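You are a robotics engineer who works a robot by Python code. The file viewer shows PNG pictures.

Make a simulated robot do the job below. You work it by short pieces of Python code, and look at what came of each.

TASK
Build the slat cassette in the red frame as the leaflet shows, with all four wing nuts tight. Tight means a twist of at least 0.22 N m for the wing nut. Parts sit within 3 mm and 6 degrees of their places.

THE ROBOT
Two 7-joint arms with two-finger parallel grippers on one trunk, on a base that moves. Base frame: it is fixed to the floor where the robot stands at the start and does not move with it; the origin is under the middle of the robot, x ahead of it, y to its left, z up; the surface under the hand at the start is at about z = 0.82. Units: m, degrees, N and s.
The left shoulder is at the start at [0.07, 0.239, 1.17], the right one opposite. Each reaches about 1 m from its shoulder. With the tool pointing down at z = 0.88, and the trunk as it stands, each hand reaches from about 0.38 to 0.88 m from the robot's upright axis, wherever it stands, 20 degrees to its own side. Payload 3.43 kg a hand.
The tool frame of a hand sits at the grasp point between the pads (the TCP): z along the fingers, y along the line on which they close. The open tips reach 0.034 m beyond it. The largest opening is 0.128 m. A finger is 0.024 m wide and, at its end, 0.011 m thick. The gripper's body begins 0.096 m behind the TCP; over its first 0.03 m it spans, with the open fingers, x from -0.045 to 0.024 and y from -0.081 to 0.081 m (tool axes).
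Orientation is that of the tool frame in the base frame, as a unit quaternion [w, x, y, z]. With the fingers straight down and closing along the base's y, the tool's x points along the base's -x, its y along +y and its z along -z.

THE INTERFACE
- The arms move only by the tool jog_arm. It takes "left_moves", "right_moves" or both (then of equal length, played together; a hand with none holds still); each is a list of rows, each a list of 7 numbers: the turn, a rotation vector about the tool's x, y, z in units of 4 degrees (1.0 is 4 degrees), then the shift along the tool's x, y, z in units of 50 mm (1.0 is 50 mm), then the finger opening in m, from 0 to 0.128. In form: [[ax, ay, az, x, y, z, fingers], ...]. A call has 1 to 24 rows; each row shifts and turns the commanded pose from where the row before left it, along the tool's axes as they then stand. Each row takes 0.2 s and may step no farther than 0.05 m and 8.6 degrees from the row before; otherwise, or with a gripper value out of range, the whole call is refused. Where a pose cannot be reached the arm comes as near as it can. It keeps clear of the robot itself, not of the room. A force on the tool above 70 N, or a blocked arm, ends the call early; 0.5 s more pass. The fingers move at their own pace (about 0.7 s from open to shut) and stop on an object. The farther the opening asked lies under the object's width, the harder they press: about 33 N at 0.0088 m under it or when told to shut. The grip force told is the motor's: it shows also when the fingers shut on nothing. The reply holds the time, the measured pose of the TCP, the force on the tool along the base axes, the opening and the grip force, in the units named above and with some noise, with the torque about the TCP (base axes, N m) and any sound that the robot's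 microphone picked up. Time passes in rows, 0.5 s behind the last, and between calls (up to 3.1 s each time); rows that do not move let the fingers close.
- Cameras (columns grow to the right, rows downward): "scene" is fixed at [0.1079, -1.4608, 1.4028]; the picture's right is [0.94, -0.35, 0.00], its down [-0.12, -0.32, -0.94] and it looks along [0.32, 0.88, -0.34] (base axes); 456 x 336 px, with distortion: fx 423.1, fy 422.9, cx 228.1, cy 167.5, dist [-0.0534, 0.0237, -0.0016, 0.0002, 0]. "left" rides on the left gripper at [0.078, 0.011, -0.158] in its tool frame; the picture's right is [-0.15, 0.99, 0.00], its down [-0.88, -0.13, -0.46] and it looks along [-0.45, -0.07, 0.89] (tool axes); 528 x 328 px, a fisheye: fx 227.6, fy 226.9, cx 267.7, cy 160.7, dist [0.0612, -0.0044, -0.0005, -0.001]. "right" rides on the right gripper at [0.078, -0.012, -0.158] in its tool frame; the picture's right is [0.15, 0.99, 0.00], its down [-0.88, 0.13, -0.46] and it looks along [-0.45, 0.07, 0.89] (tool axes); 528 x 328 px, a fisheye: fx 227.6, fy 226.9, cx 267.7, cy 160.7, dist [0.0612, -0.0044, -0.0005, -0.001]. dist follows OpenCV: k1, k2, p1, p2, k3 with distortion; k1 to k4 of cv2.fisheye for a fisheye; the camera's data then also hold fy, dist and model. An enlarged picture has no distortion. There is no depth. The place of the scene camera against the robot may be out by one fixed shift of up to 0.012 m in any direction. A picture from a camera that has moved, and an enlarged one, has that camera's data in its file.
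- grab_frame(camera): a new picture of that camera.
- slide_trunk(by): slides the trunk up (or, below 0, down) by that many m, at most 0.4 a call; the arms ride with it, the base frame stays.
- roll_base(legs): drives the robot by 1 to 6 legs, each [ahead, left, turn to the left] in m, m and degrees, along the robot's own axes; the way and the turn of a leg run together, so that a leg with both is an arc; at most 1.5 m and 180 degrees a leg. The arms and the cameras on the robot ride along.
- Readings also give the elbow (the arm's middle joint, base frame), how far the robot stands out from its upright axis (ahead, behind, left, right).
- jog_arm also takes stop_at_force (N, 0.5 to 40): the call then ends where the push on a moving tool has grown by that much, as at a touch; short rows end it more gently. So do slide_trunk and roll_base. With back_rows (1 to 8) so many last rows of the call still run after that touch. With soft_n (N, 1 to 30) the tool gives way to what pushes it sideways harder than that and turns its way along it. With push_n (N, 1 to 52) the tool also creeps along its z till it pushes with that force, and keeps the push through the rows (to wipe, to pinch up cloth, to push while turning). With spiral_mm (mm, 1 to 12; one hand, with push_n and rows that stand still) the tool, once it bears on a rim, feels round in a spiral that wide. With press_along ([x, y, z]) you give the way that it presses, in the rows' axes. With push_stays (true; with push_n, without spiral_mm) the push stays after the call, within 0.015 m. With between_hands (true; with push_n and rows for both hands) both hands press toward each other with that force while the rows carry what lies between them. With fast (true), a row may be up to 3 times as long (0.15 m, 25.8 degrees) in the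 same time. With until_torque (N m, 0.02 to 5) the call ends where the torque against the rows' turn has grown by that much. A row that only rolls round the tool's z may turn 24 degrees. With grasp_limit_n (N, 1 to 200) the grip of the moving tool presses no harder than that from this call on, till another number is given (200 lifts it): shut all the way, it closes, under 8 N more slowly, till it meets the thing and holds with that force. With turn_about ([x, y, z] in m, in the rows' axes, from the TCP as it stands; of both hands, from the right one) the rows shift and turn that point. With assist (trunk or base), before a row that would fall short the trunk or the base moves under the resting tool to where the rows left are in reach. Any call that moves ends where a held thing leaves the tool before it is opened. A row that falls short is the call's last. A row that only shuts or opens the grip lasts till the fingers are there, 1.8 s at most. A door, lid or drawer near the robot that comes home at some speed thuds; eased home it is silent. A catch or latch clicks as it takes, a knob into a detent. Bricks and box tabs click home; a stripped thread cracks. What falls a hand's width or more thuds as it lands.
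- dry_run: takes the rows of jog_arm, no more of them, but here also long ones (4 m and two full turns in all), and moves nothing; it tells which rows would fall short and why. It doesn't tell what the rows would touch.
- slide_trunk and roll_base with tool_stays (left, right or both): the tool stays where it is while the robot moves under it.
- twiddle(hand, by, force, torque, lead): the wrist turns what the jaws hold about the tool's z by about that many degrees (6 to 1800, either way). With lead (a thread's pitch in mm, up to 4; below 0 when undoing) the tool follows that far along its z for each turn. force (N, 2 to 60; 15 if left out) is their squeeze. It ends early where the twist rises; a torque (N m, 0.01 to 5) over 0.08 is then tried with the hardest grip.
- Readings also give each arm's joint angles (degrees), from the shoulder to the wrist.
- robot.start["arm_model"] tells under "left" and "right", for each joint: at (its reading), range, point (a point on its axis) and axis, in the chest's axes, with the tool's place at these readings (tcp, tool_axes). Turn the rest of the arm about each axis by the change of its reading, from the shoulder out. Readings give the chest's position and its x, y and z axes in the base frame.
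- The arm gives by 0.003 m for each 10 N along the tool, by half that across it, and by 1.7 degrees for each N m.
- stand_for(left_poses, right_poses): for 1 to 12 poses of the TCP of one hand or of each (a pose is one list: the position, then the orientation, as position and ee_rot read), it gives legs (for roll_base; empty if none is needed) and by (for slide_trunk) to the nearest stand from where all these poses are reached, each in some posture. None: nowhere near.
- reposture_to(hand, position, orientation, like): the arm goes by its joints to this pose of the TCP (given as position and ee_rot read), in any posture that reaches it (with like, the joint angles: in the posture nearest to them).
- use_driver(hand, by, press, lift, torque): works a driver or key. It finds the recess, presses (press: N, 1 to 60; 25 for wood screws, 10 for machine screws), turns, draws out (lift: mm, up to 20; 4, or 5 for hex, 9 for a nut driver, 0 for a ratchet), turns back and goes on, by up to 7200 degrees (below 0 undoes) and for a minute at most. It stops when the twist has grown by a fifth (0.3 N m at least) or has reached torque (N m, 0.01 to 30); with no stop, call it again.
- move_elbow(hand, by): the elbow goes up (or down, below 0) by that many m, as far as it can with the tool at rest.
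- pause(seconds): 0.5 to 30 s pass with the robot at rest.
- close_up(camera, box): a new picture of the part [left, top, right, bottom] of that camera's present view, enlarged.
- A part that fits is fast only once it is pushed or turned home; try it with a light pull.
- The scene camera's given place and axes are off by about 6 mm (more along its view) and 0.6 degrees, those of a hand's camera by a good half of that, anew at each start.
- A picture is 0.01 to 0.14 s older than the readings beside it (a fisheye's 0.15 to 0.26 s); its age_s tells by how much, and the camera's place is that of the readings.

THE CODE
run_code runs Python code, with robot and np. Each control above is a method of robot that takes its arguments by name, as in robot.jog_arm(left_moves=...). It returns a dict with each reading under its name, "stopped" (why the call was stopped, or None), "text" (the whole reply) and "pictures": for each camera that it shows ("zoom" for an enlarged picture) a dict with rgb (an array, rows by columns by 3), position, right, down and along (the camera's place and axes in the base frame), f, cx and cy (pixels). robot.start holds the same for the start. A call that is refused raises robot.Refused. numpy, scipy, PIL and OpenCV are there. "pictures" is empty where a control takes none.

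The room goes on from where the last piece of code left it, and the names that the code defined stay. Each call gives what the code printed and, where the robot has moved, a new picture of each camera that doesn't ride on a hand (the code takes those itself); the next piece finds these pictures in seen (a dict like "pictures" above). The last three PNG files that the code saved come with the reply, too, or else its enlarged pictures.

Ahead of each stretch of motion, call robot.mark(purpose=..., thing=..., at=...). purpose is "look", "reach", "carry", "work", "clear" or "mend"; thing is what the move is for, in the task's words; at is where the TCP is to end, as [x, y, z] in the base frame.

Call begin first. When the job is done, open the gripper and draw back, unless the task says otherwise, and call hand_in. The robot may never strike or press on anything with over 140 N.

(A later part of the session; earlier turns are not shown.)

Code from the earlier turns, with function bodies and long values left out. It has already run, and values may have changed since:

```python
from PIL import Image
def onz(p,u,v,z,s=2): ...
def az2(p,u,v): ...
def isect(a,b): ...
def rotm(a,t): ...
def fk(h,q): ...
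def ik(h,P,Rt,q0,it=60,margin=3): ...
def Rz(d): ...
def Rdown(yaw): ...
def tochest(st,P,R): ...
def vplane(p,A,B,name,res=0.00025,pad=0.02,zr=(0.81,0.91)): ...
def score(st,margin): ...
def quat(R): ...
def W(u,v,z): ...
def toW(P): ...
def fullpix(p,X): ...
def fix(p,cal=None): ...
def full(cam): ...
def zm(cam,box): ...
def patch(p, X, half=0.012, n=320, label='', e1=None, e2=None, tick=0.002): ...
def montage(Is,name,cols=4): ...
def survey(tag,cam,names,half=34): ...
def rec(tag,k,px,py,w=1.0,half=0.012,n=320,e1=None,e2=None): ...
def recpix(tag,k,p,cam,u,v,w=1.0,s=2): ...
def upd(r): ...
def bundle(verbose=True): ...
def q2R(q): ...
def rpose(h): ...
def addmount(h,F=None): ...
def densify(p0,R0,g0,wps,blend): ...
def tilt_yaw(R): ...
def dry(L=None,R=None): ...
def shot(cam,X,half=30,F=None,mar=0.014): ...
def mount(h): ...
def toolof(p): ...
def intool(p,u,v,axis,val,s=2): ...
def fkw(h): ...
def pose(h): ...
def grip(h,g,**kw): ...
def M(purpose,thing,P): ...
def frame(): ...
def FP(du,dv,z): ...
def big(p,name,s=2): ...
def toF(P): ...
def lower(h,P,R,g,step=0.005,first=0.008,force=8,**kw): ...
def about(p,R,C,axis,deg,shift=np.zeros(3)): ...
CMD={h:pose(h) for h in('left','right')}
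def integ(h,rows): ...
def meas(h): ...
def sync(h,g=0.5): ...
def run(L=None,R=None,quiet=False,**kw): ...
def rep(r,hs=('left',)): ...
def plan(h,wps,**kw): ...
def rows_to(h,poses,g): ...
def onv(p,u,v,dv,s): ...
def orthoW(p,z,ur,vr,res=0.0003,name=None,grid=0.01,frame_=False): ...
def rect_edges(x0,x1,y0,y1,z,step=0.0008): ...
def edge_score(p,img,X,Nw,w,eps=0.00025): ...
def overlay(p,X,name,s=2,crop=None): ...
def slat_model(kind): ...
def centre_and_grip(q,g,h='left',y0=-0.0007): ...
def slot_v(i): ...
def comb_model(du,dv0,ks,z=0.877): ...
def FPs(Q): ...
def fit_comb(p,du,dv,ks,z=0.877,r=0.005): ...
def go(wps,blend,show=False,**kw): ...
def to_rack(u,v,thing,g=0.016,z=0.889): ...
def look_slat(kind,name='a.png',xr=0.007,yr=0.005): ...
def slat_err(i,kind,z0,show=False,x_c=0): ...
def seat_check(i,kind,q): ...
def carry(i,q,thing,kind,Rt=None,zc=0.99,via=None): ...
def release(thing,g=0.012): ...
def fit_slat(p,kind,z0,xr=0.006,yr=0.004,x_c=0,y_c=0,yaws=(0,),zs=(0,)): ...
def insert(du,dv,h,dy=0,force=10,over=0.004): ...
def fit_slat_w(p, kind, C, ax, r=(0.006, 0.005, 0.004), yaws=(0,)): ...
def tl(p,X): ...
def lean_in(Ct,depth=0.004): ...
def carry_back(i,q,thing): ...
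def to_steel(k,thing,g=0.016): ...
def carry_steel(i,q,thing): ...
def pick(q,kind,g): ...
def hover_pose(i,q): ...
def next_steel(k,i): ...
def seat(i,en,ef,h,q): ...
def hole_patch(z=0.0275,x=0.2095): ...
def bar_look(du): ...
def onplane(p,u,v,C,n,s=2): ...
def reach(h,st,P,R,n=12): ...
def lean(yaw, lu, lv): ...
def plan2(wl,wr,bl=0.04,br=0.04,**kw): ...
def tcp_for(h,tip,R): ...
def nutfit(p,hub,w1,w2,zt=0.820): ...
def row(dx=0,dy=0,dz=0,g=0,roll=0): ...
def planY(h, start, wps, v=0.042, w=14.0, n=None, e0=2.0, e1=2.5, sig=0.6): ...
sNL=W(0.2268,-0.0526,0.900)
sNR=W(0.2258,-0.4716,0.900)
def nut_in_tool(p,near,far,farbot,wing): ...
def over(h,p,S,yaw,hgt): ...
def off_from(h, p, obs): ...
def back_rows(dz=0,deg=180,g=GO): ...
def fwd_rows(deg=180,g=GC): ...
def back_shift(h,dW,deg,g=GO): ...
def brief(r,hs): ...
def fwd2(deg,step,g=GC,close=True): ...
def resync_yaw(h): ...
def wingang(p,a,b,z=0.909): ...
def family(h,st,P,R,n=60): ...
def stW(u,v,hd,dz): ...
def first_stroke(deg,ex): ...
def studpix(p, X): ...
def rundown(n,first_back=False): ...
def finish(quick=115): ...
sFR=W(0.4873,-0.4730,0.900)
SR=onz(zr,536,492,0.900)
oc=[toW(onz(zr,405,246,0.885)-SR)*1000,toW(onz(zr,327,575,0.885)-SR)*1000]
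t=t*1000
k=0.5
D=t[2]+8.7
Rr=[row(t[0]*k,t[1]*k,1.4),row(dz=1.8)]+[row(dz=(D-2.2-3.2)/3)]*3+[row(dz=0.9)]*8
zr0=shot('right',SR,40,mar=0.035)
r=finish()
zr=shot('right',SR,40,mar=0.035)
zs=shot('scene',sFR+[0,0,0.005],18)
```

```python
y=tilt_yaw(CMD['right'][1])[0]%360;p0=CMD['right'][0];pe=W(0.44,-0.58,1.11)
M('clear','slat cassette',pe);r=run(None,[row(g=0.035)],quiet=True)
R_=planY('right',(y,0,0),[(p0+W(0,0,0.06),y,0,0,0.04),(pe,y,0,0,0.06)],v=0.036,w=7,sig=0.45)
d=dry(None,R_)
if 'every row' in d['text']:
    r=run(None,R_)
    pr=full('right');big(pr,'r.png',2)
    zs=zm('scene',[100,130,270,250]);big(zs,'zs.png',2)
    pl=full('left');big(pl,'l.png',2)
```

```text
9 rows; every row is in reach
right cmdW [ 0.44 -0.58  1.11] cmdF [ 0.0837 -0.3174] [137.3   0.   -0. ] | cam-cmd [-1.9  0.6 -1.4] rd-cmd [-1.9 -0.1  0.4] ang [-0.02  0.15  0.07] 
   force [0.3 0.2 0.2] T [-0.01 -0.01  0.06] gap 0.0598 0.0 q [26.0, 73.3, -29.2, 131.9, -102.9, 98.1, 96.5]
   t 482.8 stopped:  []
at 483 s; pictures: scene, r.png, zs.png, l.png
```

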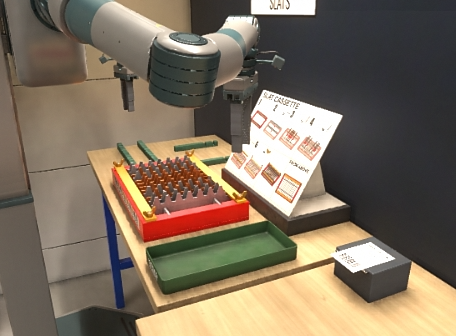

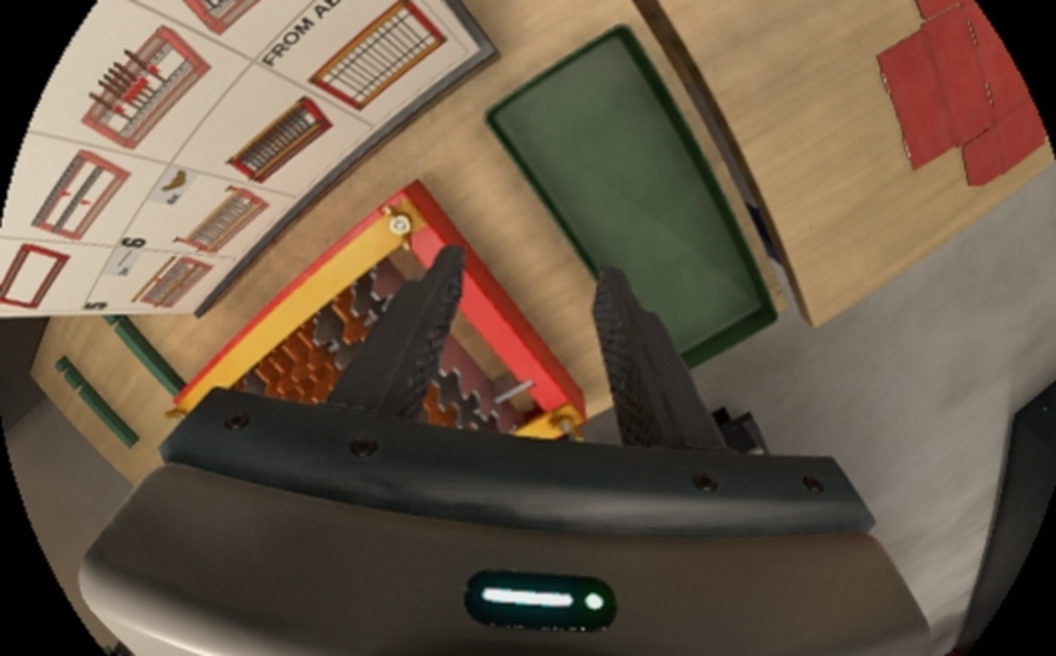

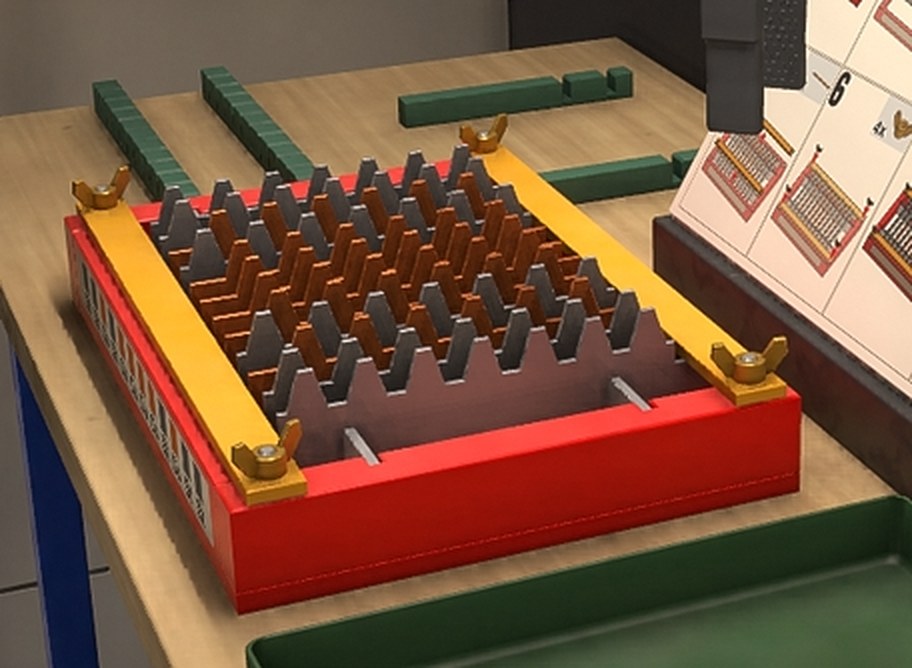

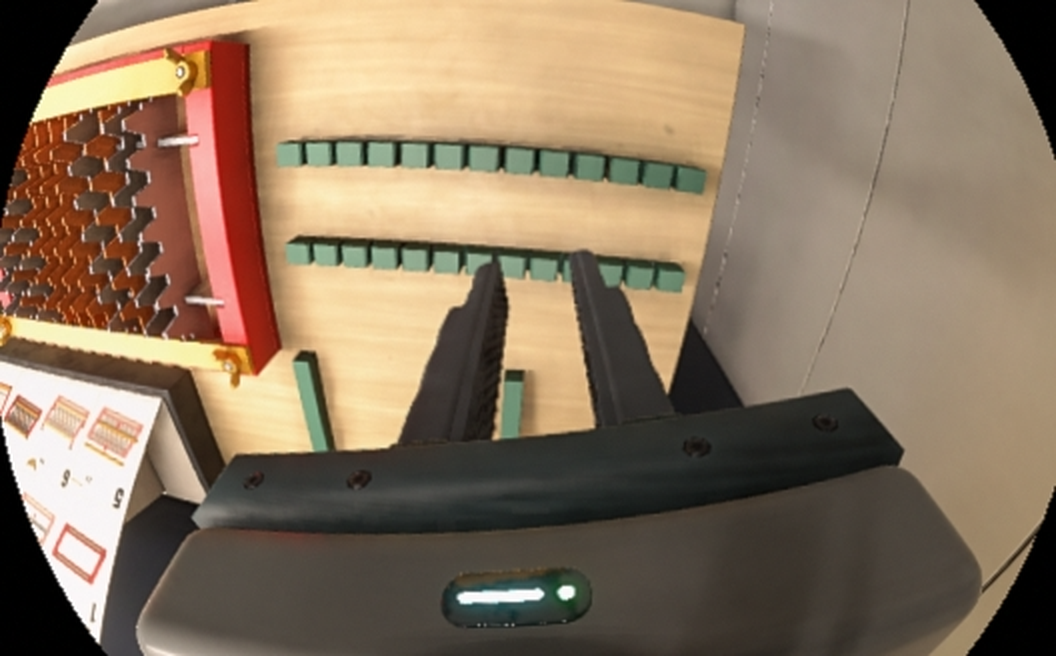

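```python
Is=[]
for X,hf in((sNL,12),(W(0.4883,-0.0532,0.9),12),(sNR,16),(sFR,15)):
    p=shot('scene',X,hf);Is.append(Image.fromarray(p['rgb']))
montage(Is,'nuts.png',2)
zo=zm('scene',[108,150,188,235]);big(zo,'order.png',2)
a=Image.fromarray(robot.start['pictures']['scene']['rgb']);b=Image.fromarray(full('scene')['rgb'])
montage([a.resize((684,504)),b.resize((684,504))],'cmp.png',2)
```

```text
at 483 s; pictures: nuts.png, order.png, cmp.png
```

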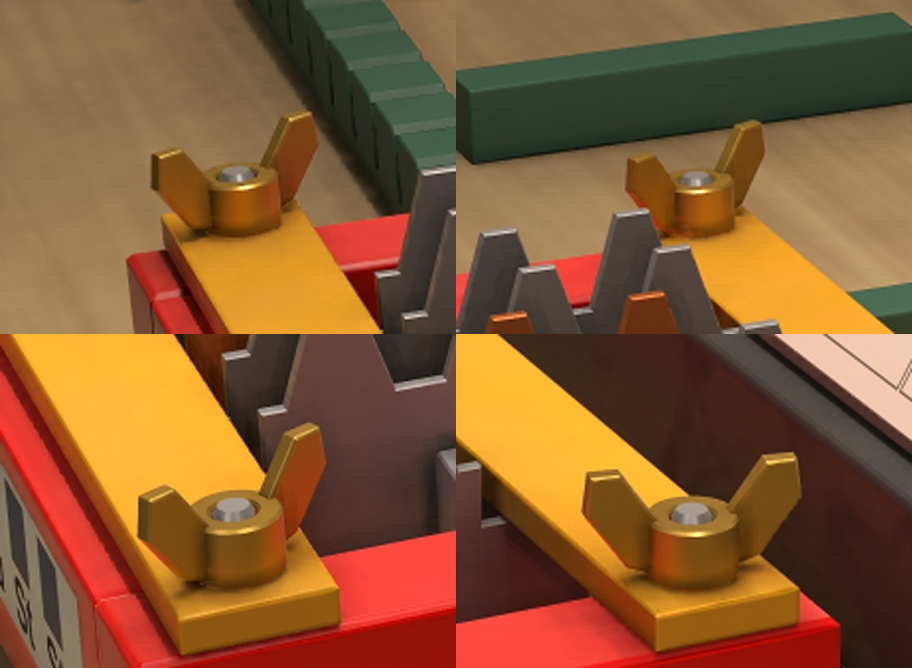

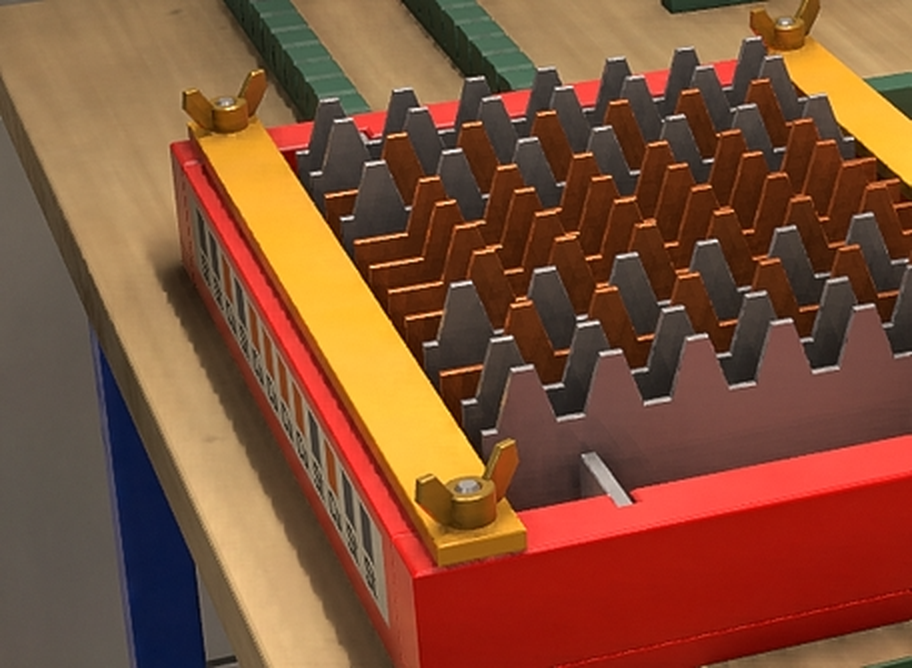

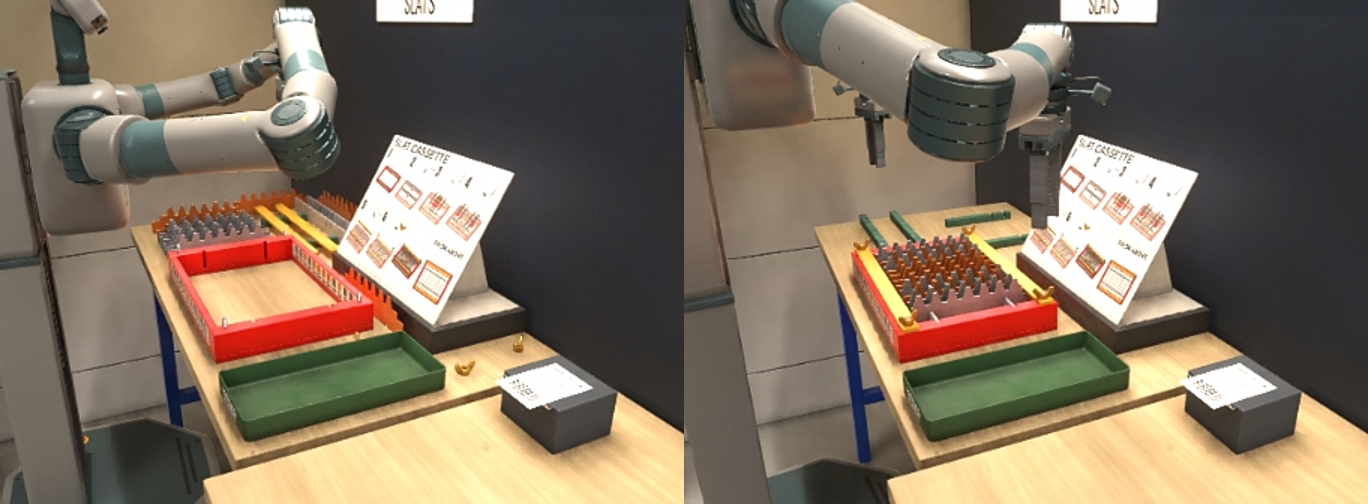

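Request:
hand_in()

```text
Handed in.
```

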